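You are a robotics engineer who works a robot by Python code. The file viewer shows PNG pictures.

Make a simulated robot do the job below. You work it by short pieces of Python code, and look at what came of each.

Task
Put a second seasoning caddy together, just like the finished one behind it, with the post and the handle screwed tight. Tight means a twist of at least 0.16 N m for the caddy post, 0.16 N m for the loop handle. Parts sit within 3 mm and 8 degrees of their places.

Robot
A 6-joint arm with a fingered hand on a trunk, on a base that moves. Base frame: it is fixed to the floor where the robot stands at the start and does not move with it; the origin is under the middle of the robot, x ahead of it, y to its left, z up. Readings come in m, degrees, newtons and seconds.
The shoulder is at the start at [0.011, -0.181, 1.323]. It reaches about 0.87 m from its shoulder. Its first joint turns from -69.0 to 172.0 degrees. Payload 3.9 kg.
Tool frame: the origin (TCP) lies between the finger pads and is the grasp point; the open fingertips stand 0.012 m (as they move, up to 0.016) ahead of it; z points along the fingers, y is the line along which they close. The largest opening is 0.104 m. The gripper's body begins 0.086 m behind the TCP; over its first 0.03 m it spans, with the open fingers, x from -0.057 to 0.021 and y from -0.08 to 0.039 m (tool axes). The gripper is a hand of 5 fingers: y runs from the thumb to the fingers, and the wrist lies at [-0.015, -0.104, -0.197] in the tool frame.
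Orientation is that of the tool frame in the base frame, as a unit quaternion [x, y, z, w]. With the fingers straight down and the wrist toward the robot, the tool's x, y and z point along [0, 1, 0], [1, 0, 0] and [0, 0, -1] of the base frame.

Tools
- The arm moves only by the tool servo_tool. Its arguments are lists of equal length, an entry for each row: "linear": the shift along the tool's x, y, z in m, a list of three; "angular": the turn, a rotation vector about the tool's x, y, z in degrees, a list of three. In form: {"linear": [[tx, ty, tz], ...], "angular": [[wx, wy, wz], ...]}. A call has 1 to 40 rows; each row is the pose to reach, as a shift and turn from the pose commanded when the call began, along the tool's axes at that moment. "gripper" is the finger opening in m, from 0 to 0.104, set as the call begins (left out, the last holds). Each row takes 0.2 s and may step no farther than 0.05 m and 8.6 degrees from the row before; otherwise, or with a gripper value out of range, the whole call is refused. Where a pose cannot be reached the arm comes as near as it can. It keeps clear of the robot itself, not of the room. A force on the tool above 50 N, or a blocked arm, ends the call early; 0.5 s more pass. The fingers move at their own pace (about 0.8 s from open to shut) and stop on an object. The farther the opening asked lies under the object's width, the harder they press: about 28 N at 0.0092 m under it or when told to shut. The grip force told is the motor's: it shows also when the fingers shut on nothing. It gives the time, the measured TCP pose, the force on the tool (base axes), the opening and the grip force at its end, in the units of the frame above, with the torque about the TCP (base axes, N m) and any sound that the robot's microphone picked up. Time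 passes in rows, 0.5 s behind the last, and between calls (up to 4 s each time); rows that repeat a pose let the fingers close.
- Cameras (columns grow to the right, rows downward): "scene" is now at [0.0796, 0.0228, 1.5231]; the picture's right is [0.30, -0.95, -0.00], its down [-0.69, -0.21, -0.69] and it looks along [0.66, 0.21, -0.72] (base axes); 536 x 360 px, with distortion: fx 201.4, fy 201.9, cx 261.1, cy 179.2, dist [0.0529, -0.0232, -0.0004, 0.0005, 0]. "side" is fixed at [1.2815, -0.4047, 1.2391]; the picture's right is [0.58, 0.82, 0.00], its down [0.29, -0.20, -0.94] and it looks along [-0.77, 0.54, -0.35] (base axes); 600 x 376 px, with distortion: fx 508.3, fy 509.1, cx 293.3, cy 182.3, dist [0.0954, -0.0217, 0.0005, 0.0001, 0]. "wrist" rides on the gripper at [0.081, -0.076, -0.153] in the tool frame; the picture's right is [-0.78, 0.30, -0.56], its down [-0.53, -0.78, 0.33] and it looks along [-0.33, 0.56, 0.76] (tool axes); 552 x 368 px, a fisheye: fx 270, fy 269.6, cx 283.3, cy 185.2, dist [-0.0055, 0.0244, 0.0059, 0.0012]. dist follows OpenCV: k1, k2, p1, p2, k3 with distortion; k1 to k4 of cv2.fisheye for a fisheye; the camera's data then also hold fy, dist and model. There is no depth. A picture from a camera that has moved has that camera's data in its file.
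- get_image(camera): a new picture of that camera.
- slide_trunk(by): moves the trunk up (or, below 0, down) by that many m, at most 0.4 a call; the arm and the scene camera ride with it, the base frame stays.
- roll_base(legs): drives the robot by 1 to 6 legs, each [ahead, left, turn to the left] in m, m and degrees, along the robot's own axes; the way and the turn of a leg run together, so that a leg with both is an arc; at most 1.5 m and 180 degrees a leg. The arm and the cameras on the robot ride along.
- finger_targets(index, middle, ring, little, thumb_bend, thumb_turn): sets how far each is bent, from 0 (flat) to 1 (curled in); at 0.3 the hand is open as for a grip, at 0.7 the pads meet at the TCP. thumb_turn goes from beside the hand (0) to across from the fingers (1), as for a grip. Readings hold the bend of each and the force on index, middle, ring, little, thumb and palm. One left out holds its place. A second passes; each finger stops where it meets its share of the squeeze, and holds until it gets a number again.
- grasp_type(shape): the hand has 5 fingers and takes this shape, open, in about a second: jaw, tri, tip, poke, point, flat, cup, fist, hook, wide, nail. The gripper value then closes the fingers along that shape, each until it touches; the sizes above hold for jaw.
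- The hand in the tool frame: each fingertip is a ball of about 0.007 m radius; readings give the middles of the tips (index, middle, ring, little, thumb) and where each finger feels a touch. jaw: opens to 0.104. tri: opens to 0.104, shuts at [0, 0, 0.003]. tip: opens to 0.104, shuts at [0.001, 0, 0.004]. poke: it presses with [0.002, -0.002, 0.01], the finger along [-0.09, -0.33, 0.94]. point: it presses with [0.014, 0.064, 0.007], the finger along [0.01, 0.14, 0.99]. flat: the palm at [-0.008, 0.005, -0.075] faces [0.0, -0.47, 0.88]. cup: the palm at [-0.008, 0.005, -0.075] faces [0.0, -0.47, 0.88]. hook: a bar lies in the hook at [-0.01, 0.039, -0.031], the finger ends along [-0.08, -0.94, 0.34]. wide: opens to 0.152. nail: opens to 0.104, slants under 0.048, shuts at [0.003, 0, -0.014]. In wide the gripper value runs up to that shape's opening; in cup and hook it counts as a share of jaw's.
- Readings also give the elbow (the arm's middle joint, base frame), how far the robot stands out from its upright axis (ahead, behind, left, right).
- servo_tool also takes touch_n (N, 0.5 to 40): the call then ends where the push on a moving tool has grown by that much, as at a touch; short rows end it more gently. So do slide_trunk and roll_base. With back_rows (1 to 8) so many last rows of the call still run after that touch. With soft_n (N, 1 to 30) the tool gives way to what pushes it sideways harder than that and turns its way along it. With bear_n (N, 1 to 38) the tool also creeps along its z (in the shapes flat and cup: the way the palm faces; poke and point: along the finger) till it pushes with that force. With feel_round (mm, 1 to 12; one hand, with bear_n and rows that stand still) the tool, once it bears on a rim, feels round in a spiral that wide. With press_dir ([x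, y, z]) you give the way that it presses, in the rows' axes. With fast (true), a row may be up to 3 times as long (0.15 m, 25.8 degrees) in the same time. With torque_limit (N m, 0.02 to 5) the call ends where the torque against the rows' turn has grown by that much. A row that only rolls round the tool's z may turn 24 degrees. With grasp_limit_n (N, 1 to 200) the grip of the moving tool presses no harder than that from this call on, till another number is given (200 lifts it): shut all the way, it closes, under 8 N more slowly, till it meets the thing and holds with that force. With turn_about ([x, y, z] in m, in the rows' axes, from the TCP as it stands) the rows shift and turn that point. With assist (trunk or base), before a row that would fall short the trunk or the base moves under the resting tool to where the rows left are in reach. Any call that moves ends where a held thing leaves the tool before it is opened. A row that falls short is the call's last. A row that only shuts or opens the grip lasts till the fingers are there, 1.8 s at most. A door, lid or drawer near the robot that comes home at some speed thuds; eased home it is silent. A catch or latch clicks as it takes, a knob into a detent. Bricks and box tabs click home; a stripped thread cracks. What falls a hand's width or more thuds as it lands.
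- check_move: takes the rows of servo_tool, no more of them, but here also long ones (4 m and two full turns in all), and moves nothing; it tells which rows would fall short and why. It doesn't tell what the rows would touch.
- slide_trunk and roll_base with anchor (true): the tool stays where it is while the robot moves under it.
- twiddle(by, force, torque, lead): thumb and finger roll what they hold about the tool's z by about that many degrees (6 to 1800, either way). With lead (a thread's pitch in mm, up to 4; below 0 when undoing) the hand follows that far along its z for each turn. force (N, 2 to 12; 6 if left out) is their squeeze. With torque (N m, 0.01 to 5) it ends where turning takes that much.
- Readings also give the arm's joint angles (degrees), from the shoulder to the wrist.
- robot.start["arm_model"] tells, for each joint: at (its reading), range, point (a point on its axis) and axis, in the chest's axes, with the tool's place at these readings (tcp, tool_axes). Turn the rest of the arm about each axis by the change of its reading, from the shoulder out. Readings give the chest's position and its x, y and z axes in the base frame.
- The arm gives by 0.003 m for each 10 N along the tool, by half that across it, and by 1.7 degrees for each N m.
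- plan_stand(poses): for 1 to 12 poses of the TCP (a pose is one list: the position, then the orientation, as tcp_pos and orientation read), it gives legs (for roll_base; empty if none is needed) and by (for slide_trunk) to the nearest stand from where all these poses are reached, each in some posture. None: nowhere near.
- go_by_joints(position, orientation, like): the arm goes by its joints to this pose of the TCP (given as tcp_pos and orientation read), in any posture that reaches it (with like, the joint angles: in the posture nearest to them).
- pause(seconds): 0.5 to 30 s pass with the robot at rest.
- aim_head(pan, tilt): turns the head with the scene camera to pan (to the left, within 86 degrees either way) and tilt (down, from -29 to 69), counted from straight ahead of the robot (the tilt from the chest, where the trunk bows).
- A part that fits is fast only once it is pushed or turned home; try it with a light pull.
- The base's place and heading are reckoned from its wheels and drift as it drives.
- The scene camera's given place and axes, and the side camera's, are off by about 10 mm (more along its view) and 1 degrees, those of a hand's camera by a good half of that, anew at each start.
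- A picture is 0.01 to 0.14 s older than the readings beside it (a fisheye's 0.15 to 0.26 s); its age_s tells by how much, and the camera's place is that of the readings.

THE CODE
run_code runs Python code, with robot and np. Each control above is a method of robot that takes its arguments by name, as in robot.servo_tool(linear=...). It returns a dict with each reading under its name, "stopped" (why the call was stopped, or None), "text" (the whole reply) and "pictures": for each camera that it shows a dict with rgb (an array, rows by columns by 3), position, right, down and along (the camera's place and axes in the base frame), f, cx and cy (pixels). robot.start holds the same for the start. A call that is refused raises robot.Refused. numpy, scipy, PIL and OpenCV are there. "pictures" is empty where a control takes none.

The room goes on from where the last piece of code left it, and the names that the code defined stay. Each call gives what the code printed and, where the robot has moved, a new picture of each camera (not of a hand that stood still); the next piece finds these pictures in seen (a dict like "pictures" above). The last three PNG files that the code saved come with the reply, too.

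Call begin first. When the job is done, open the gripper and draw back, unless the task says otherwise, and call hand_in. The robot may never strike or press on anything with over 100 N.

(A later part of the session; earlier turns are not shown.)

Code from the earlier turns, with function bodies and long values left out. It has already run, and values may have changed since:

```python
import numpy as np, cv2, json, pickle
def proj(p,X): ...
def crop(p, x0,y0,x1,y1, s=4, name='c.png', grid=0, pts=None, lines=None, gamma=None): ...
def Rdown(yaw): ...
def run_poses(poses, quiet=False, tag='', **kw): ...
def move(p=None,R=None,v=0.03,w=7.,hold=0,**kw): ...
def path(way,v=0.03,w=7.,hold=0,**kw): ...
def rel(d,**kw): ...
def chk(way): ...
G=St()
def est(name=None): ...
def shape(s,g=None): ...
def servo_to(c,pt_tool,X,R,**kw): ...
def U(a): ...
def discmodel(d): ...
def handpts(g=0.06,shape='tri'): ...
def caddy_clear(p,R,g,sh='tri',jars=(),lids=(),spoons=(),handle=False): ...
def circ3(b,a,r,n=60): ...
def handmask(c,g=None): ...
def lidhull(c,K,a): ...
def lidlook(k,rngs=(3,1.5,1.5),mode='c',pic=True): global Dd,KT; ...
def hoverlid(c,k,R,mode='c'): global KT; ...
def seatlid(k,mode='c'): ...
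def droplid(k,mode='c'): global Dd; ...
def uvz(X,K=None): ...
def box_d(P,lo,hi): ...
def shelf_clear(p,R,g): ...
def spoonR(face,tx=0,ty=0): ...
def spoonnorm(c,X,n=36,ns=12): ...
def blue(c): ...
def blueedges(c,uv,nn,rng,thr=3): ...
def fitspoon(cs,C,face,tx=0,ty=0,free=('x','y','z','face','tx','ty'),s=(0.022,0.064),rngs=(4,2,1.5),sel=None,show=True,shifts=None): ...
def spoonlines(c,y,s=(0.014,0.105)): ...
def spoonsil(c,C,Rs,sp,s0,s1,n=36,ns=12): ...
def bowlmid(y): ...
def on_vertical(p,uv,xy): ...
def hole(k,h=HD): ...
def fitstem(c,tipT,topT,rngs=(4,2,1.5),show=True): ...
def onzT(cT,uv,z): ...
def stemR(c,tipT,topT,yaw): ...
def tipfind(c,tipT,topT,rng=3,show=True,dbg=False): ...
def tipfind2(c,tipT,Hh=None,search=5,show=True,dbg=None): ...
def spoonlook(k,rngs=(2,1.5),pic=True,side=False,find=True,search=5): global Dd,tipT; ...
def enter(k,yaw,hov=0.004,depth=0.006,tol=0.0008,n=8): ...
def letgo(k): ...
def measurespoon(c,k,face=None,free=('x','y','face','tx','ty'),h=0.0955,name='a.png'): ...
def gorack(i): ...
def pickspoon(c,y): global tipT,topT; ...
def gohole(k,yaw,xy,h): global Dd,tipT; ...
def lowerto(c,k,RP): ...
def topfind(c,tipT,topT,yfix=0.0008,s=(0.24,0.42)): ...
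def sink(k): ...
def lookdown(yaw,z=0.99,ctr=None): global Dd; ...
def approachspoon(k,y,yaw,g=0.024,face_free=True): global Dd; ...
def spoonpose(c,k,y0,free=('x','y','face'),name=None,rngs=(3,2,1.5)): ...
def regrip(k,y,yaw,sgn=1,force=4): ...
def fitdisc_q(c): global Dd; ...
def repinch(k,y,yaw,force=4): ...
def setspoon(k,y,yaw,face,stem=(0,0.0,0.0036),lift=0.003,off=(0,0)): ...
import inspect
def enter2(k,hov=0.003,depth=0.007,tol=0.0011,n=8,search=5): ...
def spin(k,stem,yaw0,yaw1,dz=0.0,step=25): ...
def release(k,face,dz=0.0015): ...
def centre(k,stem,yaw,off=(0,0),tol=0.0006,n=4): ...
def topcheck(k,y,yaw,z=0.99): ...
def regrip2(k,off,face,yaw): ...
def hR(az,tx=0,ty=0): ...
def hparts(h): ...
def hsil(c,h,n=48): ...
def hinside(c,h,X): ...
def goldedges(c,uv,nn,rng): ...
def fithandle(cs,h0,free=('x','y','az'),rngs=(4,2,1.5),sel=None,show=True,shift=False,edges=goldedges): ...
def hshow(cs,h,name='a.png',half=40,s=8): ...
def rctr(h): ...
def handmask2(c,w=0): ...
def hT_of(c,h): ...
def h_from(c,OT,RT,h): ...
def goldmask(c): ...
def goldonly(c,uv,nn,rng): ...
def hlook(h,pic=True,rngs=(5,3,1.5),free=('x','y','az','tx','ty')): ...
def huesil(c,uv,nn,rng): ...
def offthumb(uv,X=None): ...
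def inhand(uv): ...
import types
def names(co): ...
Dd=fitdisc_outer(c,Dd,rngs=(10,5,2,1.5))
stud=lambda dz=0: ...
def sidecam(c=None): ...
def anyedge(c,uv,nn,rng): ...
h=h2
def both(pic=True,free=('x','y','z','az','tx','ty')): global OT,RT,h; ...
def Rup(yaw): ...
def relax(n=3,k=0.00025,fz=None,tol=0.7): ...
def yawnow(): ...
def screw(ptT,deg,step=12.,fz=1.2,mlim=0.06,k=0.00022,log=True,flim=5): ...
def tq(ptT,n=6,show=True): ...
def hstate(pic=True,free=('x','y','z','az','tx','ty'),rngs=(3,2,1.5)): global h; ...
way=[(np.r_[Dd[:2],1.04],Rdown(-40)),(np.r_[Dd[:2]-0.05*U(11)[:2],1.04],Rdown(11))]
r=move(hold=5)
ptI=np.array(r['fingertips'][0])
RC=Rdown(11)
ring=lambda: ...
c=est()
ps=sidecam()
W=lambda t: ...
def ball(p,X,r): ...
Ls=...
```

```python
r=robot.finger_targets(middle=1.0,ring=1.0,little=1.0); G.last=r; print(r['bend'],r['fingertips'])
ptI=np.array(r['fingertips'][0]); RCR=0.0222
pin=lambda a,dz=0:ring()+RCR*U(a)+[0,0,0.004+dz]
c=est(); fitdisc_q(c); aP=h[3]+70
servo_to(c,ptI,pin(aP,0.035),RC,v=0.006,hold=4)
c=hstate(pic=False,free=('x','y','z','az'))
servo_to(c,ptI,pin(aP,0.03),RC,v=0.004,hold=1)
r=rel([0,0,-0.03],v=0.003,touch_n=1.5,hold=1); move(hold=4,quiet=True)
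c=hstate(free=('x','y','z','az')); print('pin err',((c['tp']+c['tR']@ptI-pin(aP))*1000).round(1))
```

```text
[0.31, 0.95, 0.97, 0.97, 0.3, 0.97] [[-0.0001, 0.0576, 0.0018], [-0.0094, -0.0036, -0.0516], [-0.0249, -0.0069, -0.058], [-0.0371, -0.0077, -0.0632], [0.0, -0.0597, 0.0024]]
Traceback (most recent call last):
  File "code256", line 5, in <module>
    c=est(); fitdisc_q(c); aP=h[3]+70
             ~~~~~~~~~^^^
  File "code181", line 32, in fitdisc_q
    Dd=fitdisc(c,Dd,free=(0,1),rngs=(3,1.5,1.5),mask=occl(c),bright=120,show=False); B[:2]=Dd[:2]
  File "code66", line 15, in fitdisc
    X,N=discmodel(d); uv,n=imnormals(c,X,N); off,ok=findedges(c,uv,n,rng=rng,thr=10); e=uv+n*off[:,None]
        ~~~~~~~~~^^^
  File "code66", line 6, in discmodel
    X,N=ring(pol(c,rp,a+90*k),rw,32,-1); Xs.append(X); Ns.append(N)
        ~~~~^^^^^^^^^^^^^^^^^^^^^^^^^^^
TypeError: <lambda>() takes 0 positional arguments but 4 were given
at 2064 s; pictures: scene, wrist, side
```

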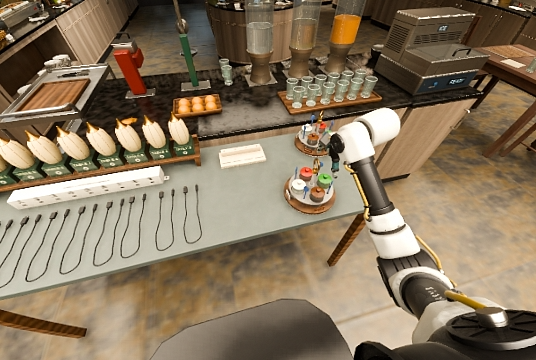

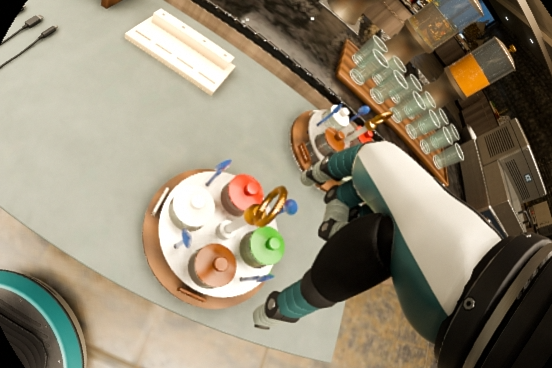

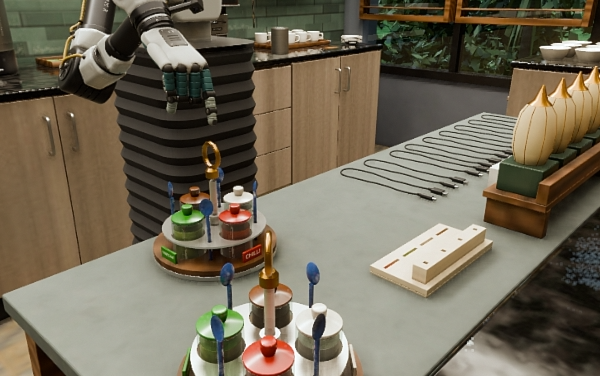

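```python
rmid=ring
def ring(c,r,n=32,sg=1):
    t=np.linspace(0,2*np.pi,n,endpoint=False); N=np.c_[np.cos(t),np.sin(t),0*t]; return np.array(c)[:3]+r*N,sg*N
new={'ball','W','pin','RC','stud','both','screw','relax','tq','names','ring','HS','ptI','Ls','ps','out','F','R1','z0','h2','rctr','goldmask','topcheck','sidecam'}
for k,f in list(globals().items()):
    if isinstance(f,types.FunctionType):
        u=names(f.__code__)&new
        if u: print(k,u)
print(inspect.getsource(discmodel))
pin=lambda a,dz=0:rmid()+RCR*U(a)+[0,0,0.004+dz]
D0=Dd.copy(); c=est(); fitdisc_q(c); print(Dd-D0)
r=robot.finger_targets(middle=1.0); G.last=r; print(r['bend'],r['fingertips'])
```

```text
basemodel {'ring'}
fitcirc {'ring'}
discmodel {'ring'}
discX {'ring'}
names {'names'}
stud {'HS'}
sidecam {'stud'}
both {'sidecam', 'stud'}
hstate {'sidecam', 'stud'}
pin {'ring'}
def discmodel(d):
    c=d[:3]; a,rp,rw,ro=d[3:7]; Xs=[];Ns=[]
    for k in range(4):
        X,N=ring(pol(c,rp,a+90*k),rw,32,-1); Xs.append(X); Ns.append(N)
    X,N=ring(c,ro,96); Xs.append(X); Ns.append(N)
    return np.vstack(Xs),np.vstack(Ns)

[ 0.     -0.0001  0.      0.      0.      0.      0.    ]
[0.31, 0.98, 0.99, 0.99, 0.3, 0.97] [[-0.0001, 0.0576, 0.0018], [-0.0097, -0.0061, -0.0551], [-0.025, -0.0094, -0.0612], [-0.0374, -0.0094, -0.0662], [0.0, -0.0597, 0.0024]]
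at 2066 s; pictures: scene, wrist, side
```

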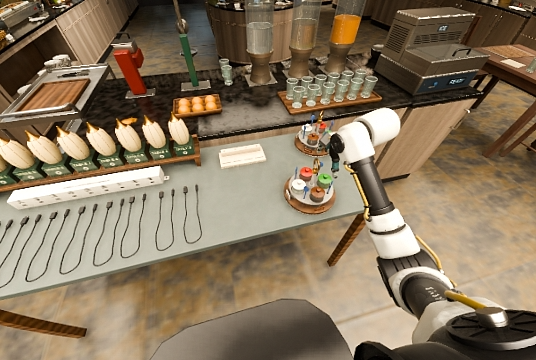

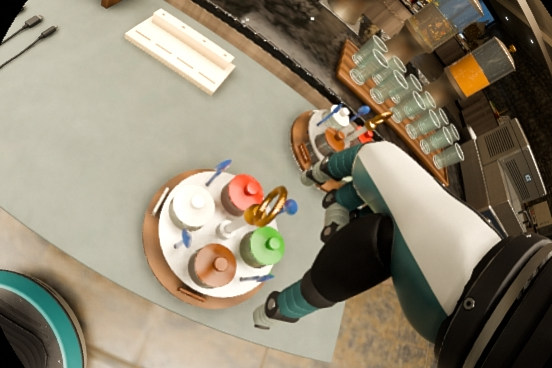

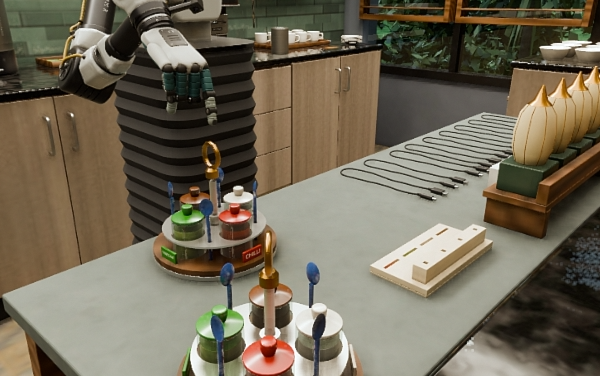

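```python
c=est(); fitdisc_q(c); aP=h[3]+70
servo_to(c,ptI,pin(aP,0.035),RC,v=0.006,hold=4)
c=hstate(pic=False,free=('x','y','z','az'))
servo_to(c,ptI,pin(aP,0.03),RC,v=0.004,hold=1)
r=rel([0,0,-0.03],v=0.003,touch_n=1.5,hold=1); move(hold=4,quiet=True)
c=hstate(free=('x','y','z','az')); print('pin err',((c['tp']+c['tR']@ptI-pin(aP))*1000).round(1))
```

```text
t2067.5 hub - stud [ 0.9  0.4 -3.8] tilt [-0.9 -0.4] az 7.1
 t2071 p [ 0.4823 -0.0341  0.9864] yaw11.0 F [0.8, 0.1, -0.2] w 0.1022 ff [0.0, 0.0, 0.0, 0.0, 0.0, 0.1]  
t2071.9 hub - stud [ 1.   0.3 -4.3] tilt [-0.9 -0.4] az 7.0
pin err [-0.  -0.5  1.6]
at 2072 s; pictures: scene, wrist, side, b.png, a.png
```

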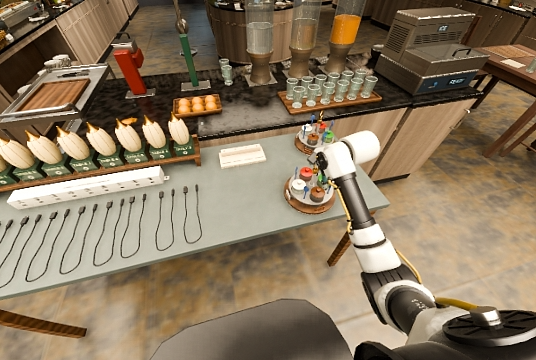

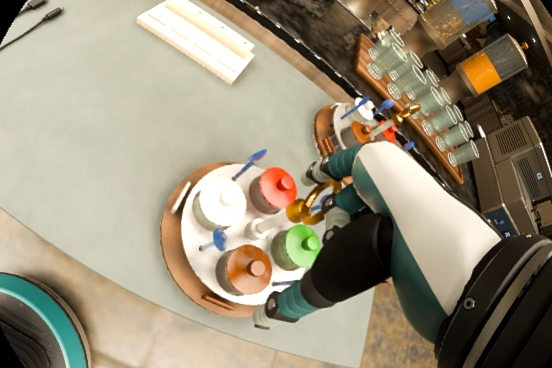

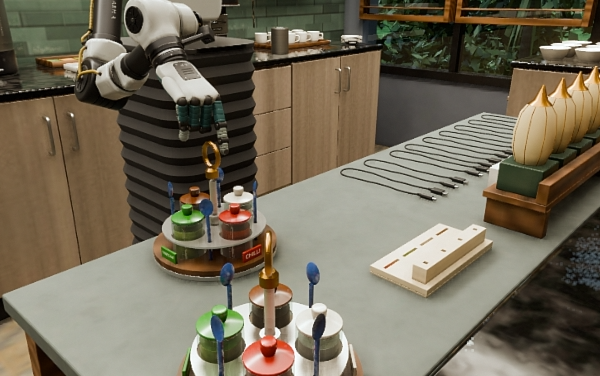

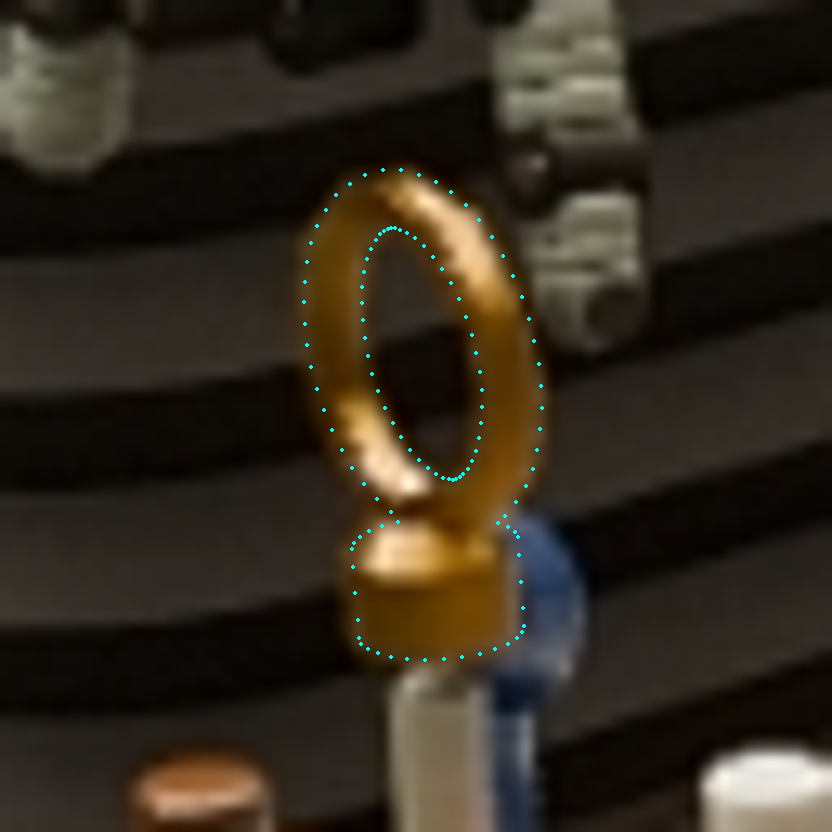

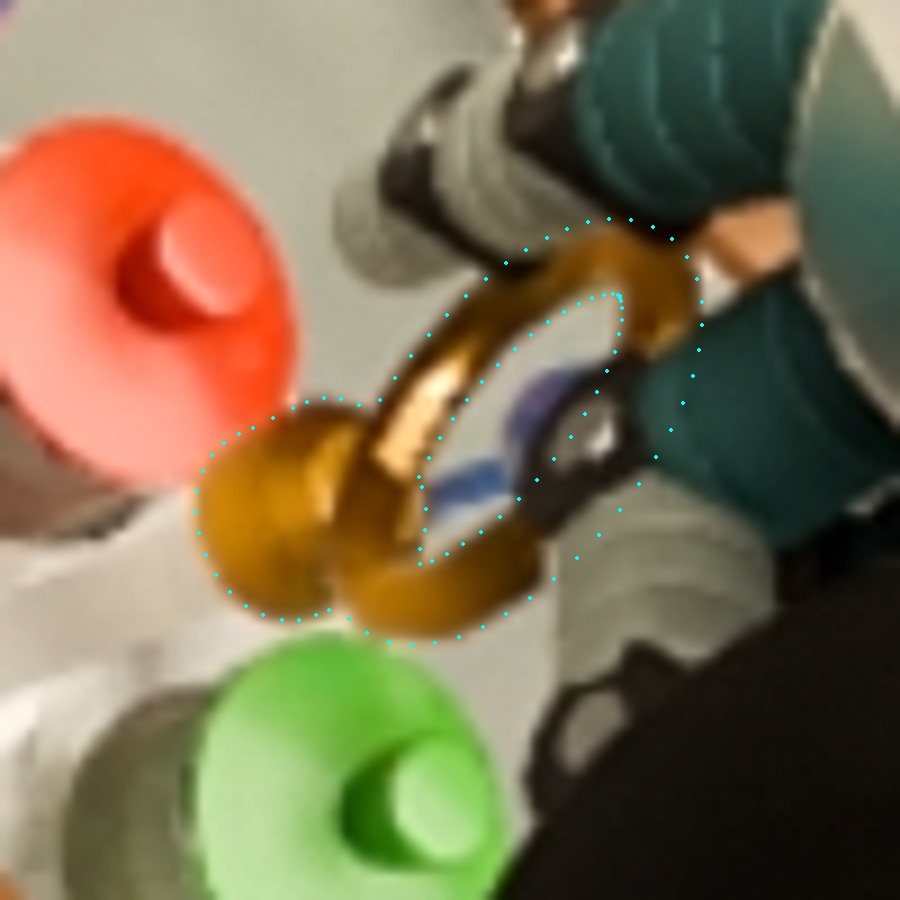

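```python
Pc=G.p+(rmid()+[0,0,0.003]-(c['tp']+c['tR']@ptI)); RCc=G.R.copy(); TURNED=168.
def crank(deg,seg=60,step=6.,pitch=0.001,tn=3.0,flim=3.0):
    global aP,Pc,TURNED
    for s_ in range(int(round(deg/seg))):
        n=int(seg/step); P=[(Pc+RCR*U(aP-step*i)-[0,0,pitch*step*i/360],RCc) for i in range(1,n+1)]
        r=run_poses(P+[P[-1]]*2,quiet=True,touch_n=tn)
        if r['stopped']:
            d=G.p-Pc; a=np.degrees(np.arctan2(d[1],d[0])); da=(aP-a+180)%360-180; r2=move(hold=3,quiet=True); print('STOP',r['stopped'][:90],'after %.0f'%da); F=np.array(r2['mean force'])
        else: da=seg; F=np.array(r['mean force'])
        aP-=da; h[3]-=da; h[2]-=pitch*1000*da/360; Pc=Pc-[0,0,pitch*da/360]; TURNED+=da
        print('  pin az %.0f Ft %.2f Fr %.2f Fz %.2f'%(aP%360,F@U(aP+90),F@U(aP),F[2]),G.last['finger forces'],r.get('sound') or '')
        if r['stopped'] or np.linalg.norm(F)>flim: return False
    return True
crank(180,seg=30); h[3]=aP-29; TURNED-=41
c=hstate(free=('x','y','z','az'),rngs=(4,3,1.5)); print('pin lag',(aP-h[3]))
```

```text
pin az 47 Ft -0.27 Fr -0.11 Fz -0.16 [0.0, 0.0, 0.0, 0.1, 0.0, 0.0] 
  pin az 17 Ft 1.41 Fr -0.18 Fz -0.69 [1.8, 0.0, 0.1, 0.0, 0.0, 0.0] 
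  pin az 347 Ft 2.39 Fr 0.49 Fz 0.29 [2.2, 0.0, 0.0, 0.1, 0.1, 0.1] 
  pin az 317 Ft 2.31 Fr 0.94 Fz 1.63 [2.9, 0.1, 0.0, 0.0, 0.0, 0.0] 
  pin az 287 Ft 2.55 Fr 1.44 Fz 1.22 [2.7, 0.0, 0.0, 0.0, 0.0, 0.1] 
t2080.5 hub - stud [ 0.2  0.1 -4.2] tilt [-0.9 -0.4] az -111.1
pin lag 37.83580433832651
at 2081 s; pictures: scene, wrist, side, b.png, a.png
```

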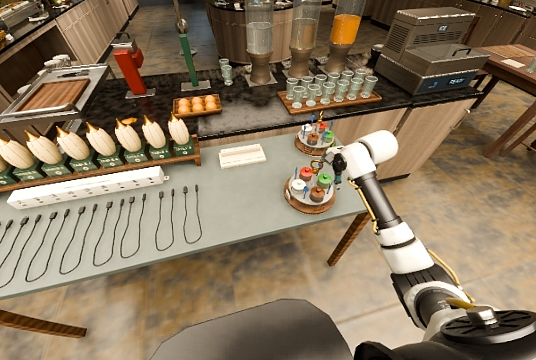

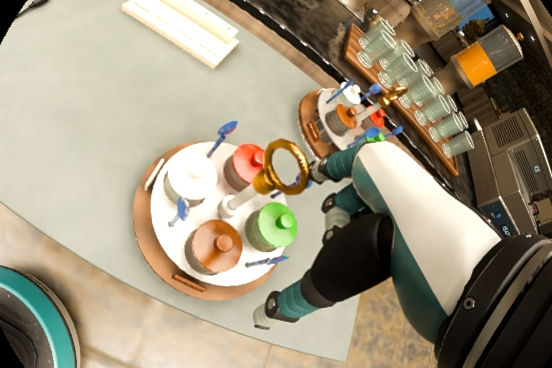

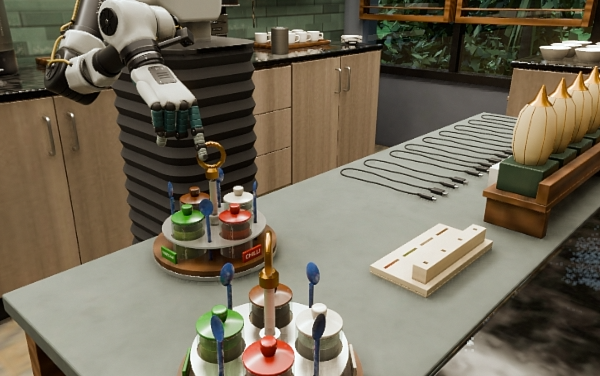

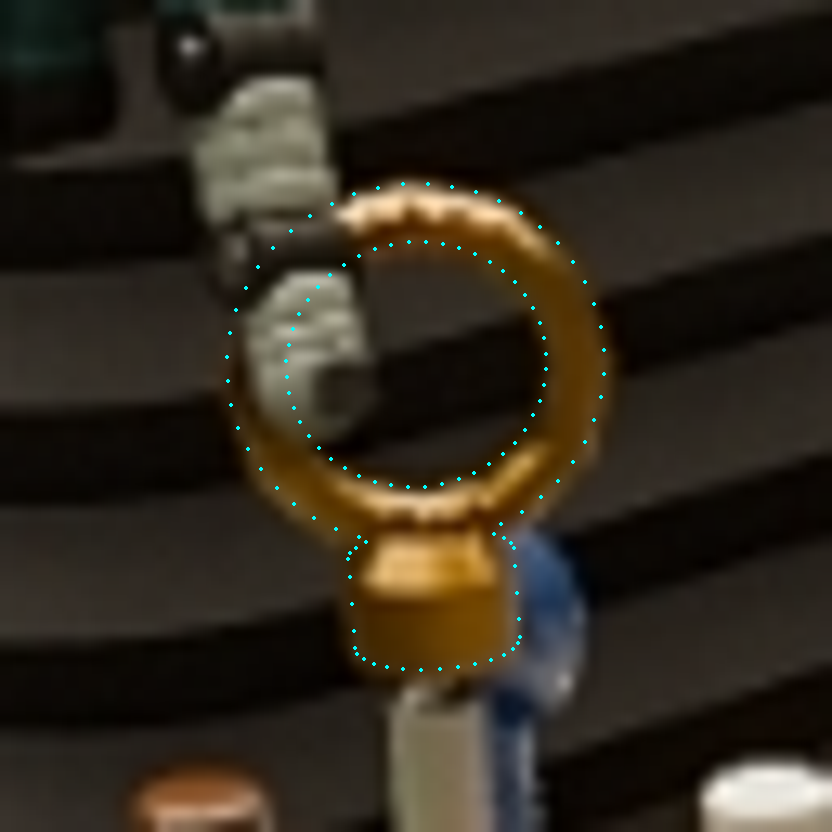

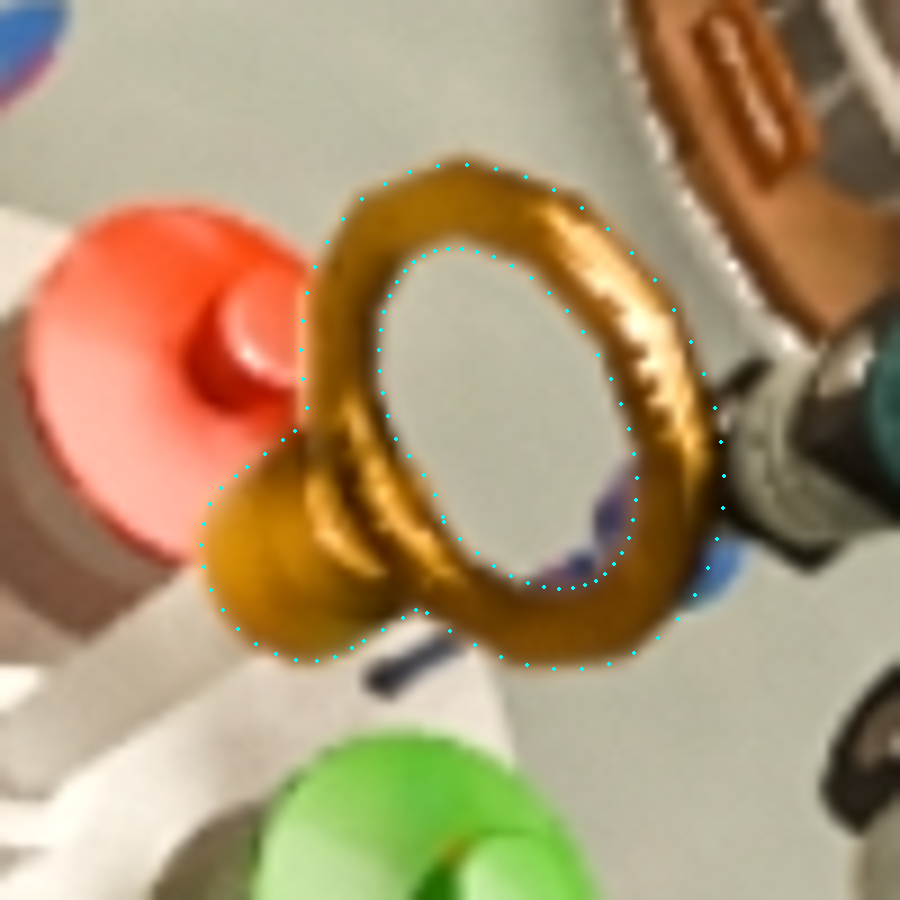

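```python
RCR=0.025; Pc=Pc-[0,0,0.0015]
ok=crank(360,seg=30,flim=4.0); h[3]=aP-32
c=hstate(free=('x','y','z','az','tx','ty'),rngs=(4,3,1.5)); print('pin lag',(aP-h[3]),'turned',TURNED,Dd[:2])
```

```text
pin az 257 Ft 2.03 Fr 1.01 Fz 0.98 [2.2, 0.1, 0.1, 0.0, 0.1, 0.0] 
  pin az 227 Ft 1.55 Fr 0.55 Fz 0.17 [1.7, 0.1, 0.0, 0.0, 0.1, 0.1] 
  pin az 197 Ft 1.88 Fr 0.07 Fz 0.37 [1.8, 0.0, 0.0, 0.0, 0.1, 0.0] 
  pin az 167 Ft 1.73 Fr 0.77 Fz 1.13 [1.7, 0.0, 0.0, 0.1, 0.0, 0.0] 
  pin az 137 Ft 2.10 Fr 0.83 Fz 0.72 [1.6, 0.0, 0.0, 0.0, 0.0, 0.0] 
  pin az 107 Ft 0.84 Fr 1.07 Fz -0.85 [1.0, 0.0, 0.0, 0.0, 0.1, 0.0] 
  pin az 77 Ft -0.16 Fr 0.88 Fz 0.24 [1.1, 0.0, 0.1, 0.1, 0.0, 0.1] 
  pin az 47 Ft 0.27 Fr 0.83 Fz 0.33 [0.9, 0.1, 0.0, 0.0, 0.1, 0.0] 
  pin az 17 Ft -0.36 Fr 0.08 Fz 0.05 [0.1, 0.0, 0.0, 0.0, 0.1, 0.0] 
  pin az 347 Ft 0.30 Fr 0.03 Fz 0.43 [0.0, 0.0, 0.1, 0.0, 0.1, 0.0] 
  pin az 317 Ft 0.21 Fr 0.18 Fz 0.39 [0.1, 0.1, 0.1, 0.0, 0.0, 0.1] 
  pin az 287 Ft 2.27 Fr 1.00 Fz 0.79 [2.3, 0.0, 0.0, 0.0, 0.0, 0.0] 
t2100.1 hub - stud [-0.   0.2 -5.1] tilt [ 0.2 -0.1] az -472.0
pin lag 38.79862323945889 turned 637.0 [ 0.5342 -0.0434]
at 2100 s; pictures: scene, wrist, side, b.png, a.png
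```

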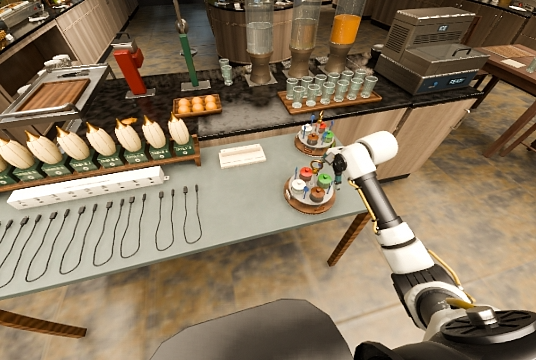

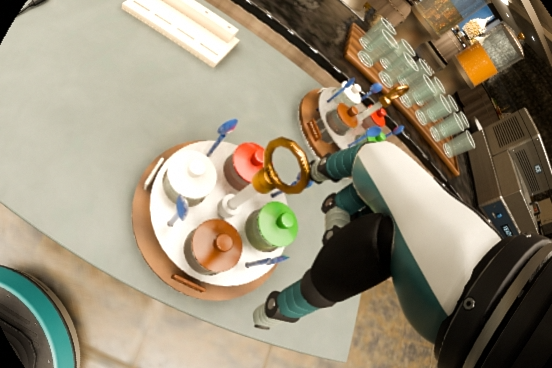

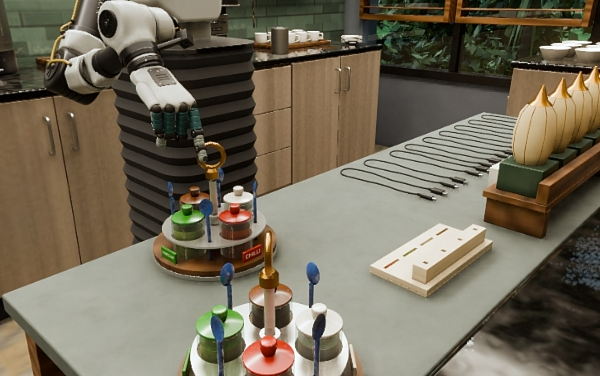

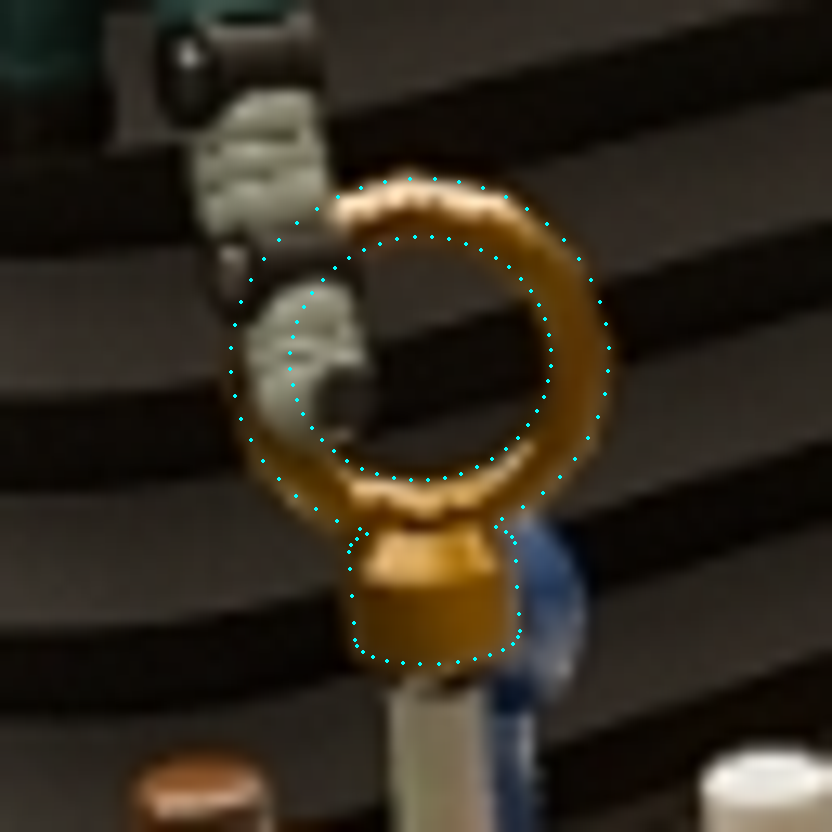

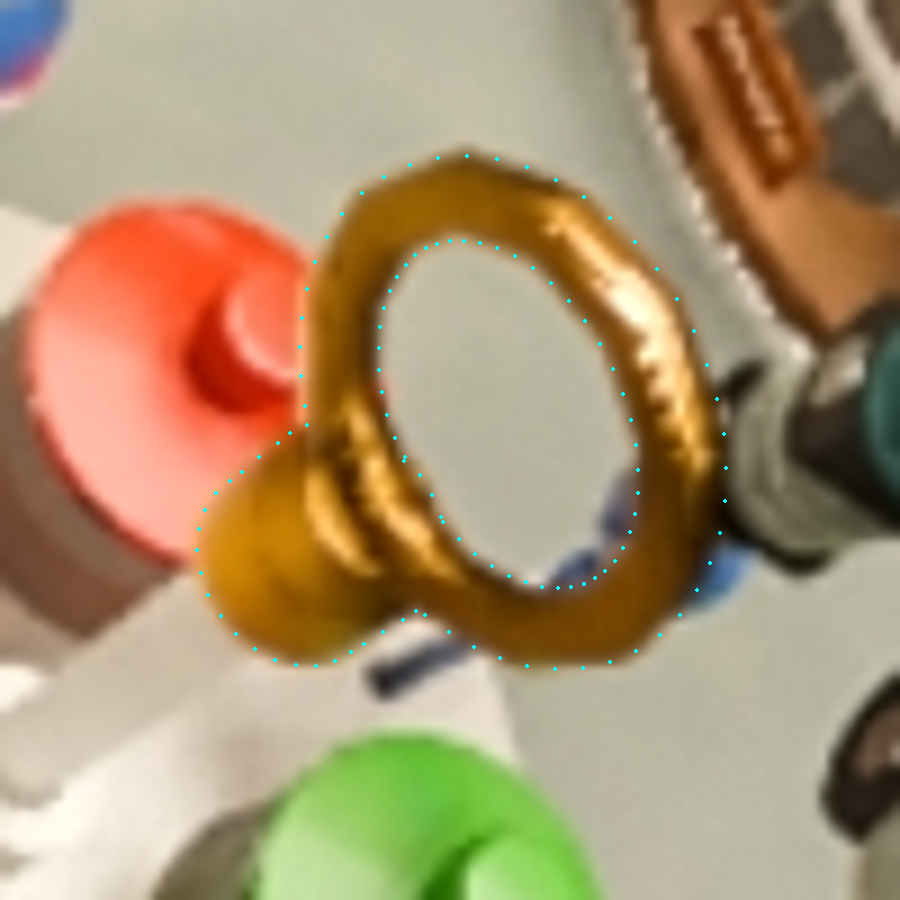

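```python
TURNED-=180
RCR=0.0232; Pc=Pc-0.002*U(101)-0.001*U(11)
ok=crank(360,seg=30,flim=4.0); h[3]=aP-35
c=hstate(free=('x','y','z','az','tx','ty'),rngs=(4,3,1.5)); print('pin lag',(aP-h[3]),'turned',TURNED,Dd[:2])
```

```text
pin az 257 Ft 1.25 Fr 0.98 Fz 1.26 [1.1, 0.1, 0.0, 0.0, 0.1, 0.0] 
  pin az 227 Ft 1.82 Fr -0.06 Fz -0.08 [1.8, 0.1, 0.0, 0.1, 0.0, 0.1] 
  pin az 197 Ft 1.57 Fr 0.19 Fz -0.06 [1.5, 0.0, 0.1, 0.0, 0.1, 0.0] 
  pin az 167 Ft 2.33 Fr -1.52 Fz 0.13 [2.0, 0.0, 0.0, 0.1, 0.1, 0.1] 
!! err 0.0068 0.3
STOP stopped in row 5: the force on the tool changed by as much as was asked; the commanded pos after 14
  pin az 153 Ft 0.66 Fr 0.12 Fz 0.06 [0.5, 0.0, 0.0, 0.0, 0.1, 0.0] 
t2109.5 hub - stud [ 0.1  0.1 -6. ] tilt [ 1.2 -0.7] az -599.2
pin lag 32.13453079803082 turned 590.8291536963451 [ 0.5351 -0.0421]
at 2110 s; pictures: scene, wrist, side, b.png, a.png
```

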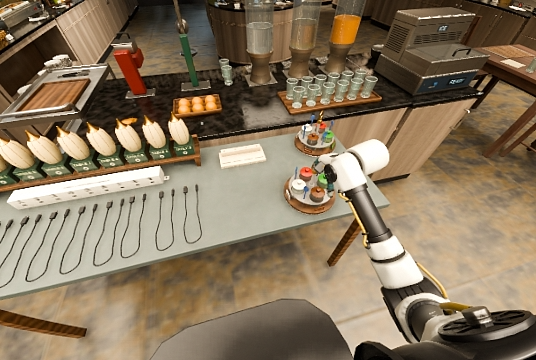

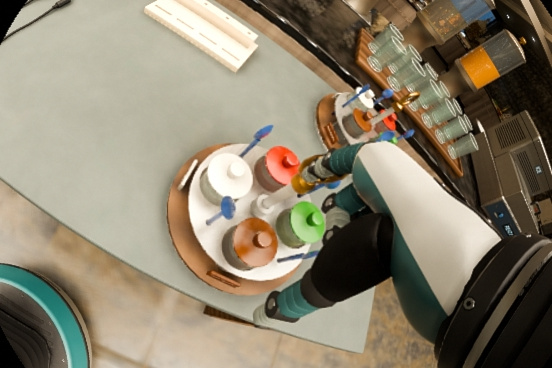

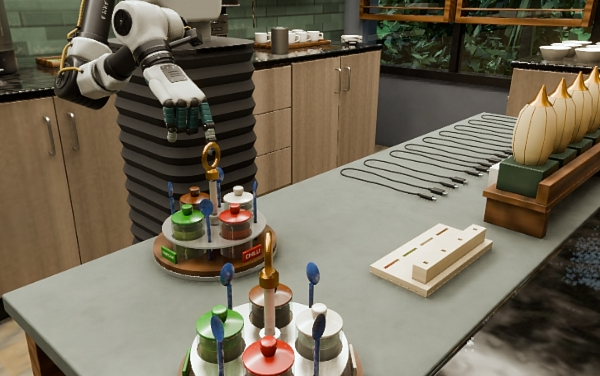

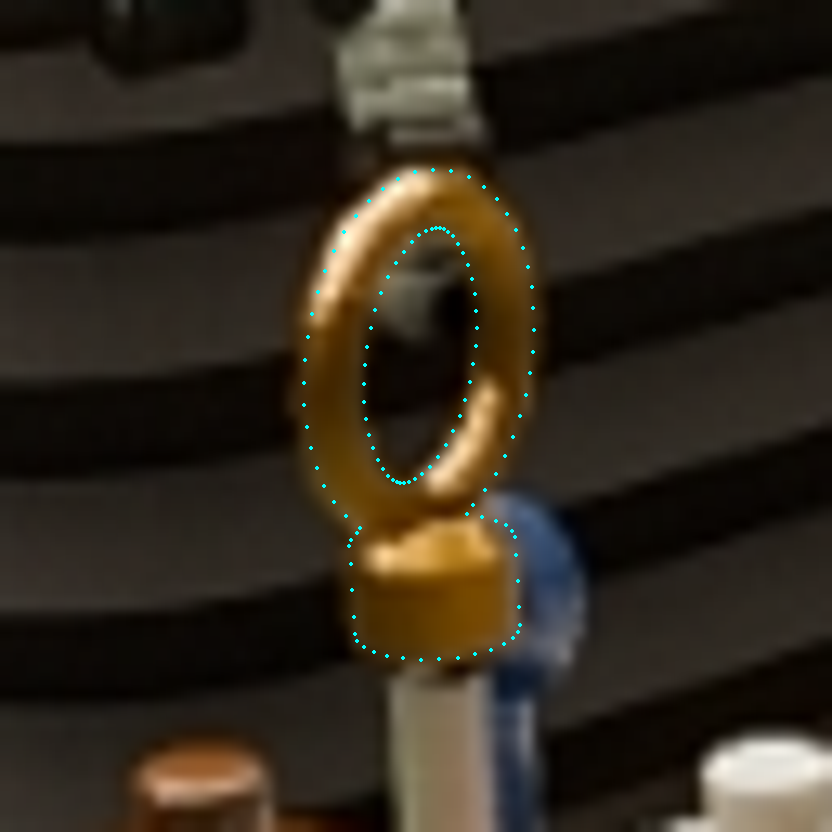

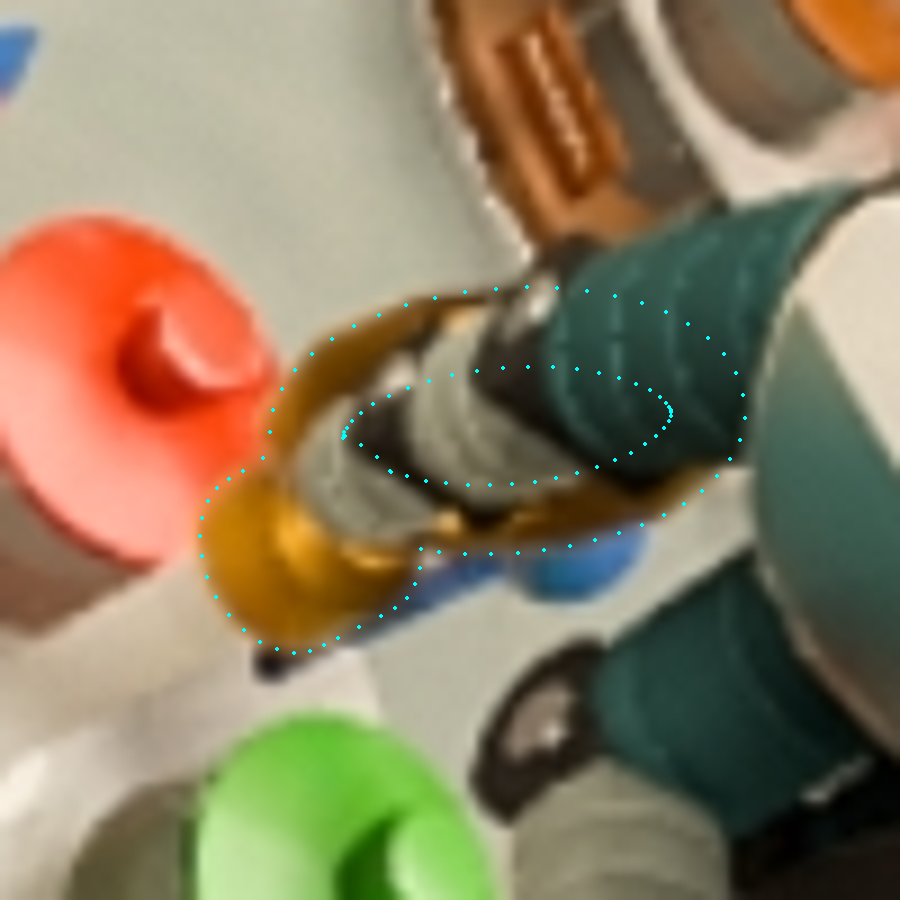

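```python
h[4:6]=0
ok=crank(360,seg=30,flim=4.2,tn=3.5); h[3]=aP-35
c=hstate(free=('x','y','z','az'),rngs=(4,3,1.5)); print('pin lag',(aP-h[3]),'turned',TURNED,Dd[:2])
```

```text
pin az 123 Ft 1.35 Fr 0.23 Fz -0.48 [1.4, 0.0, 0.0, 0.0, 0.0, 0.0] 
  pin az 93 Ft 1.74 Fr 0.62 Fz -0.19 [1.4, 0.1, 0.1, 0.1, 0.0, 0.0] 
  pin az 63 Ft 1.45 Fr 0.65 Fz 0.08 [1.5, 0.0, 0.1, 0.1, 0.0, 0.0] 
  pin az 33 Ft 1.22 Fr 0.04 Fz -0.68 [1.5, 0.0, 0.1, 0.1, 0.0, 0.1] 
  pin az 3 Ft 2.66 Fr -0.12 Fz -0.40 [2.0, 0.0, 0.1, 0.0, 0.0, 0.0] 
  pin az 333 Ft 2.59 Fr 0.25 Fz 0.98 [3.7, 0.1, 0.0, 0.0, 0.0, 0.1] 
  pin az 303 Ft 0.60 Fr 0.86 Fz 0.75 [1.0, 0.1, 0.1, 0.0, 0.1, 0.1] 
  pin az 273 Ft 2.58 Fr 0.73 Fz -0.45 [2.3, 0.0, 0.0, 0.0, 0.1, 0.0] 
  pin az 243 Ft 0.89 Fr 1.22 Fz 0.62 [1.2, 0.0, 0.0, 0.0, 0.0, 0.1] 
  pin az 213 Ft 1.81 Fr 0.60 Fz 0.37 [1.7, 0.1, 0.1, 0.0, 0.0, 0.0] 
  pin az 183 Ft 1.96 Fr 0.38 Fz 0.25 [1.6, 0.0, 0.0, 0.0, 0.0, 0.0] 
  pin az 153 Ft 3.18 Fr -2.12 Fz -1.14 [3.0, 0.0, 0.0, 0.1, 0.0, 0.0] 
t2129.8 hub - stud [ 0.6  0.  -6.8] tilt [0. 0.] az -958.2
pin lag 31.13952034201907 turned 950.8291536963451 [ 0.5345 -0.0427]
at 2130 s; pictures: scene, wrist, side, b.png, a.png
```

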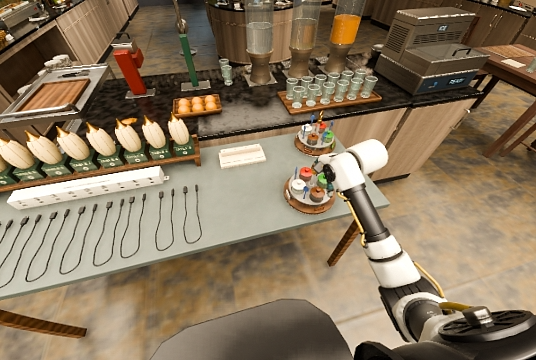

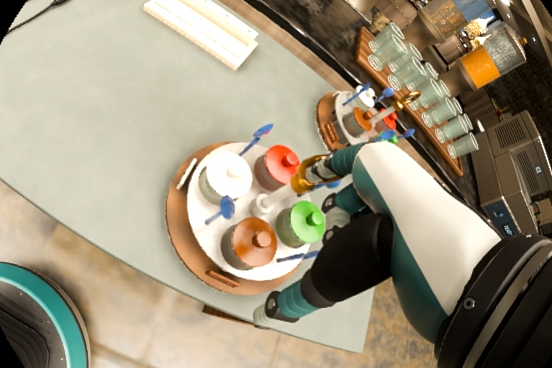

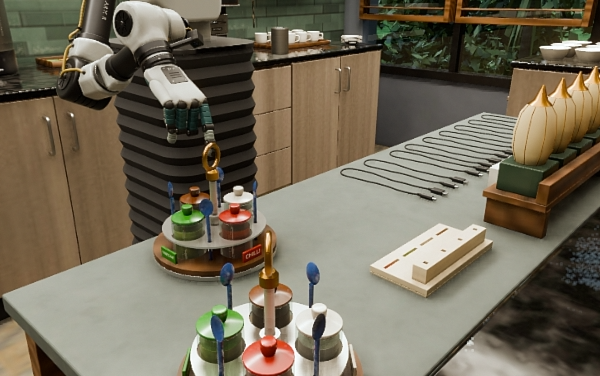

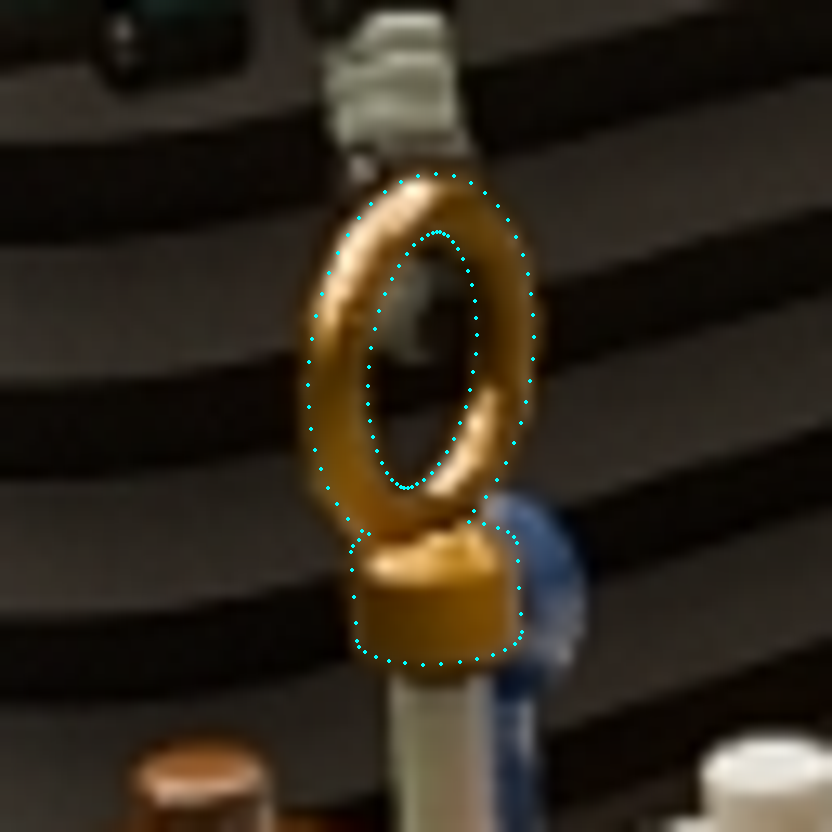

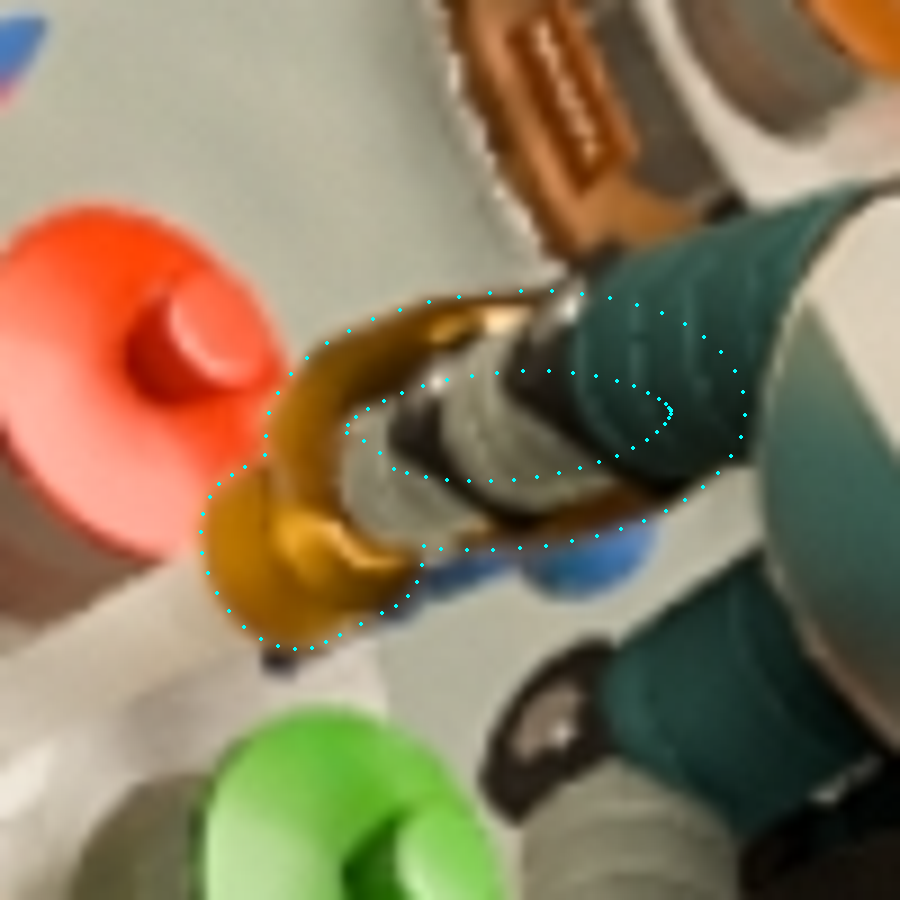

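```python
DR=np.zeros(12); DR[5]=0.002; DR[6]=0.0008; DR[11]=0.0005
def rad(a): return RCR+np.interp(a%360,np.arange(0,390,30)+3,np.r_[DR,DR[0]],period=360)
def crank(deg,seg=30,step=6.,pitch=0.001,tn=3.5,flim=4.2):
    global aP,Pc,TURNED
    log=[]
    for s_ in range(int(round(deg/seg))):
        n=int(seg/step); P=[(Pc+rad(aP-step*i)*U(aP-step*i)-[0,0,pitch*step*i/360],RCc) for i in range(1,n+1)]
        r=run_poses(P+[P[-1]]*2,quiet=True,touch_n=tn)
        if r['stopped']:
            d=G.p-Pc; a=np.degrees(np.arctan2(d[1],d[0])); da=(aP-a+180)%360-180; r2=move(hold=3,quiet=True); print('STOP',r['stopped'][:90],'after %.0f'%da,r['contact_force']); F=np.array(r2['mean force'])
        else: da=seg; F=np.array(r['mean force'])
        aP-=da; h[3]-=da; h[2]-=pitch*1000*da/360; Pc=Pc-[0,0,pitch*da/360]; TURNED+=da
        i=int(round((aP-3)/30))%12; DR[i]=np.clip(DR[i]-0.0005*(F@U(aP)-0.3),-0.002,0.003)
        log.append('%d:(%.1f,%.1f)'%(aP%360,F@U(aP+90),F@U(aP)))
        if r.get('sound'): print('SOUND',r['sound'])
        if r['stopped'] or np.linalg.norm(F)>flim: print(' '.join(log)); return False
    print(' '.join(log)); return True
for k_ in range(2):
    ok=crank(360); h[3]=aP-33
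    c=hstate(free=('x','y','z','az'),rngs=(4,3,1.5)); print('pin lag',(aP-h[3]),'turned',TURNED,Dd[:2])
    if not ok: break
```

```text
!! err 0.0079 0.3
STOP stopped in row 4: the force on the tool changed by as much as was asked; the commanded pos after 12 [-1.2, -0.8, 0.8]
140:(1.0,0.0)
t2132.2 hub - stud [ 1.  -0.4 -7.6] tilt [0. 0.] az -975.4
pin lag 36.23024296994322 turned 962.9077552000068 [ 0.5341 -0.0435]
at 2132 s; pictures: scene, wrist, side, b.png, a.png
```

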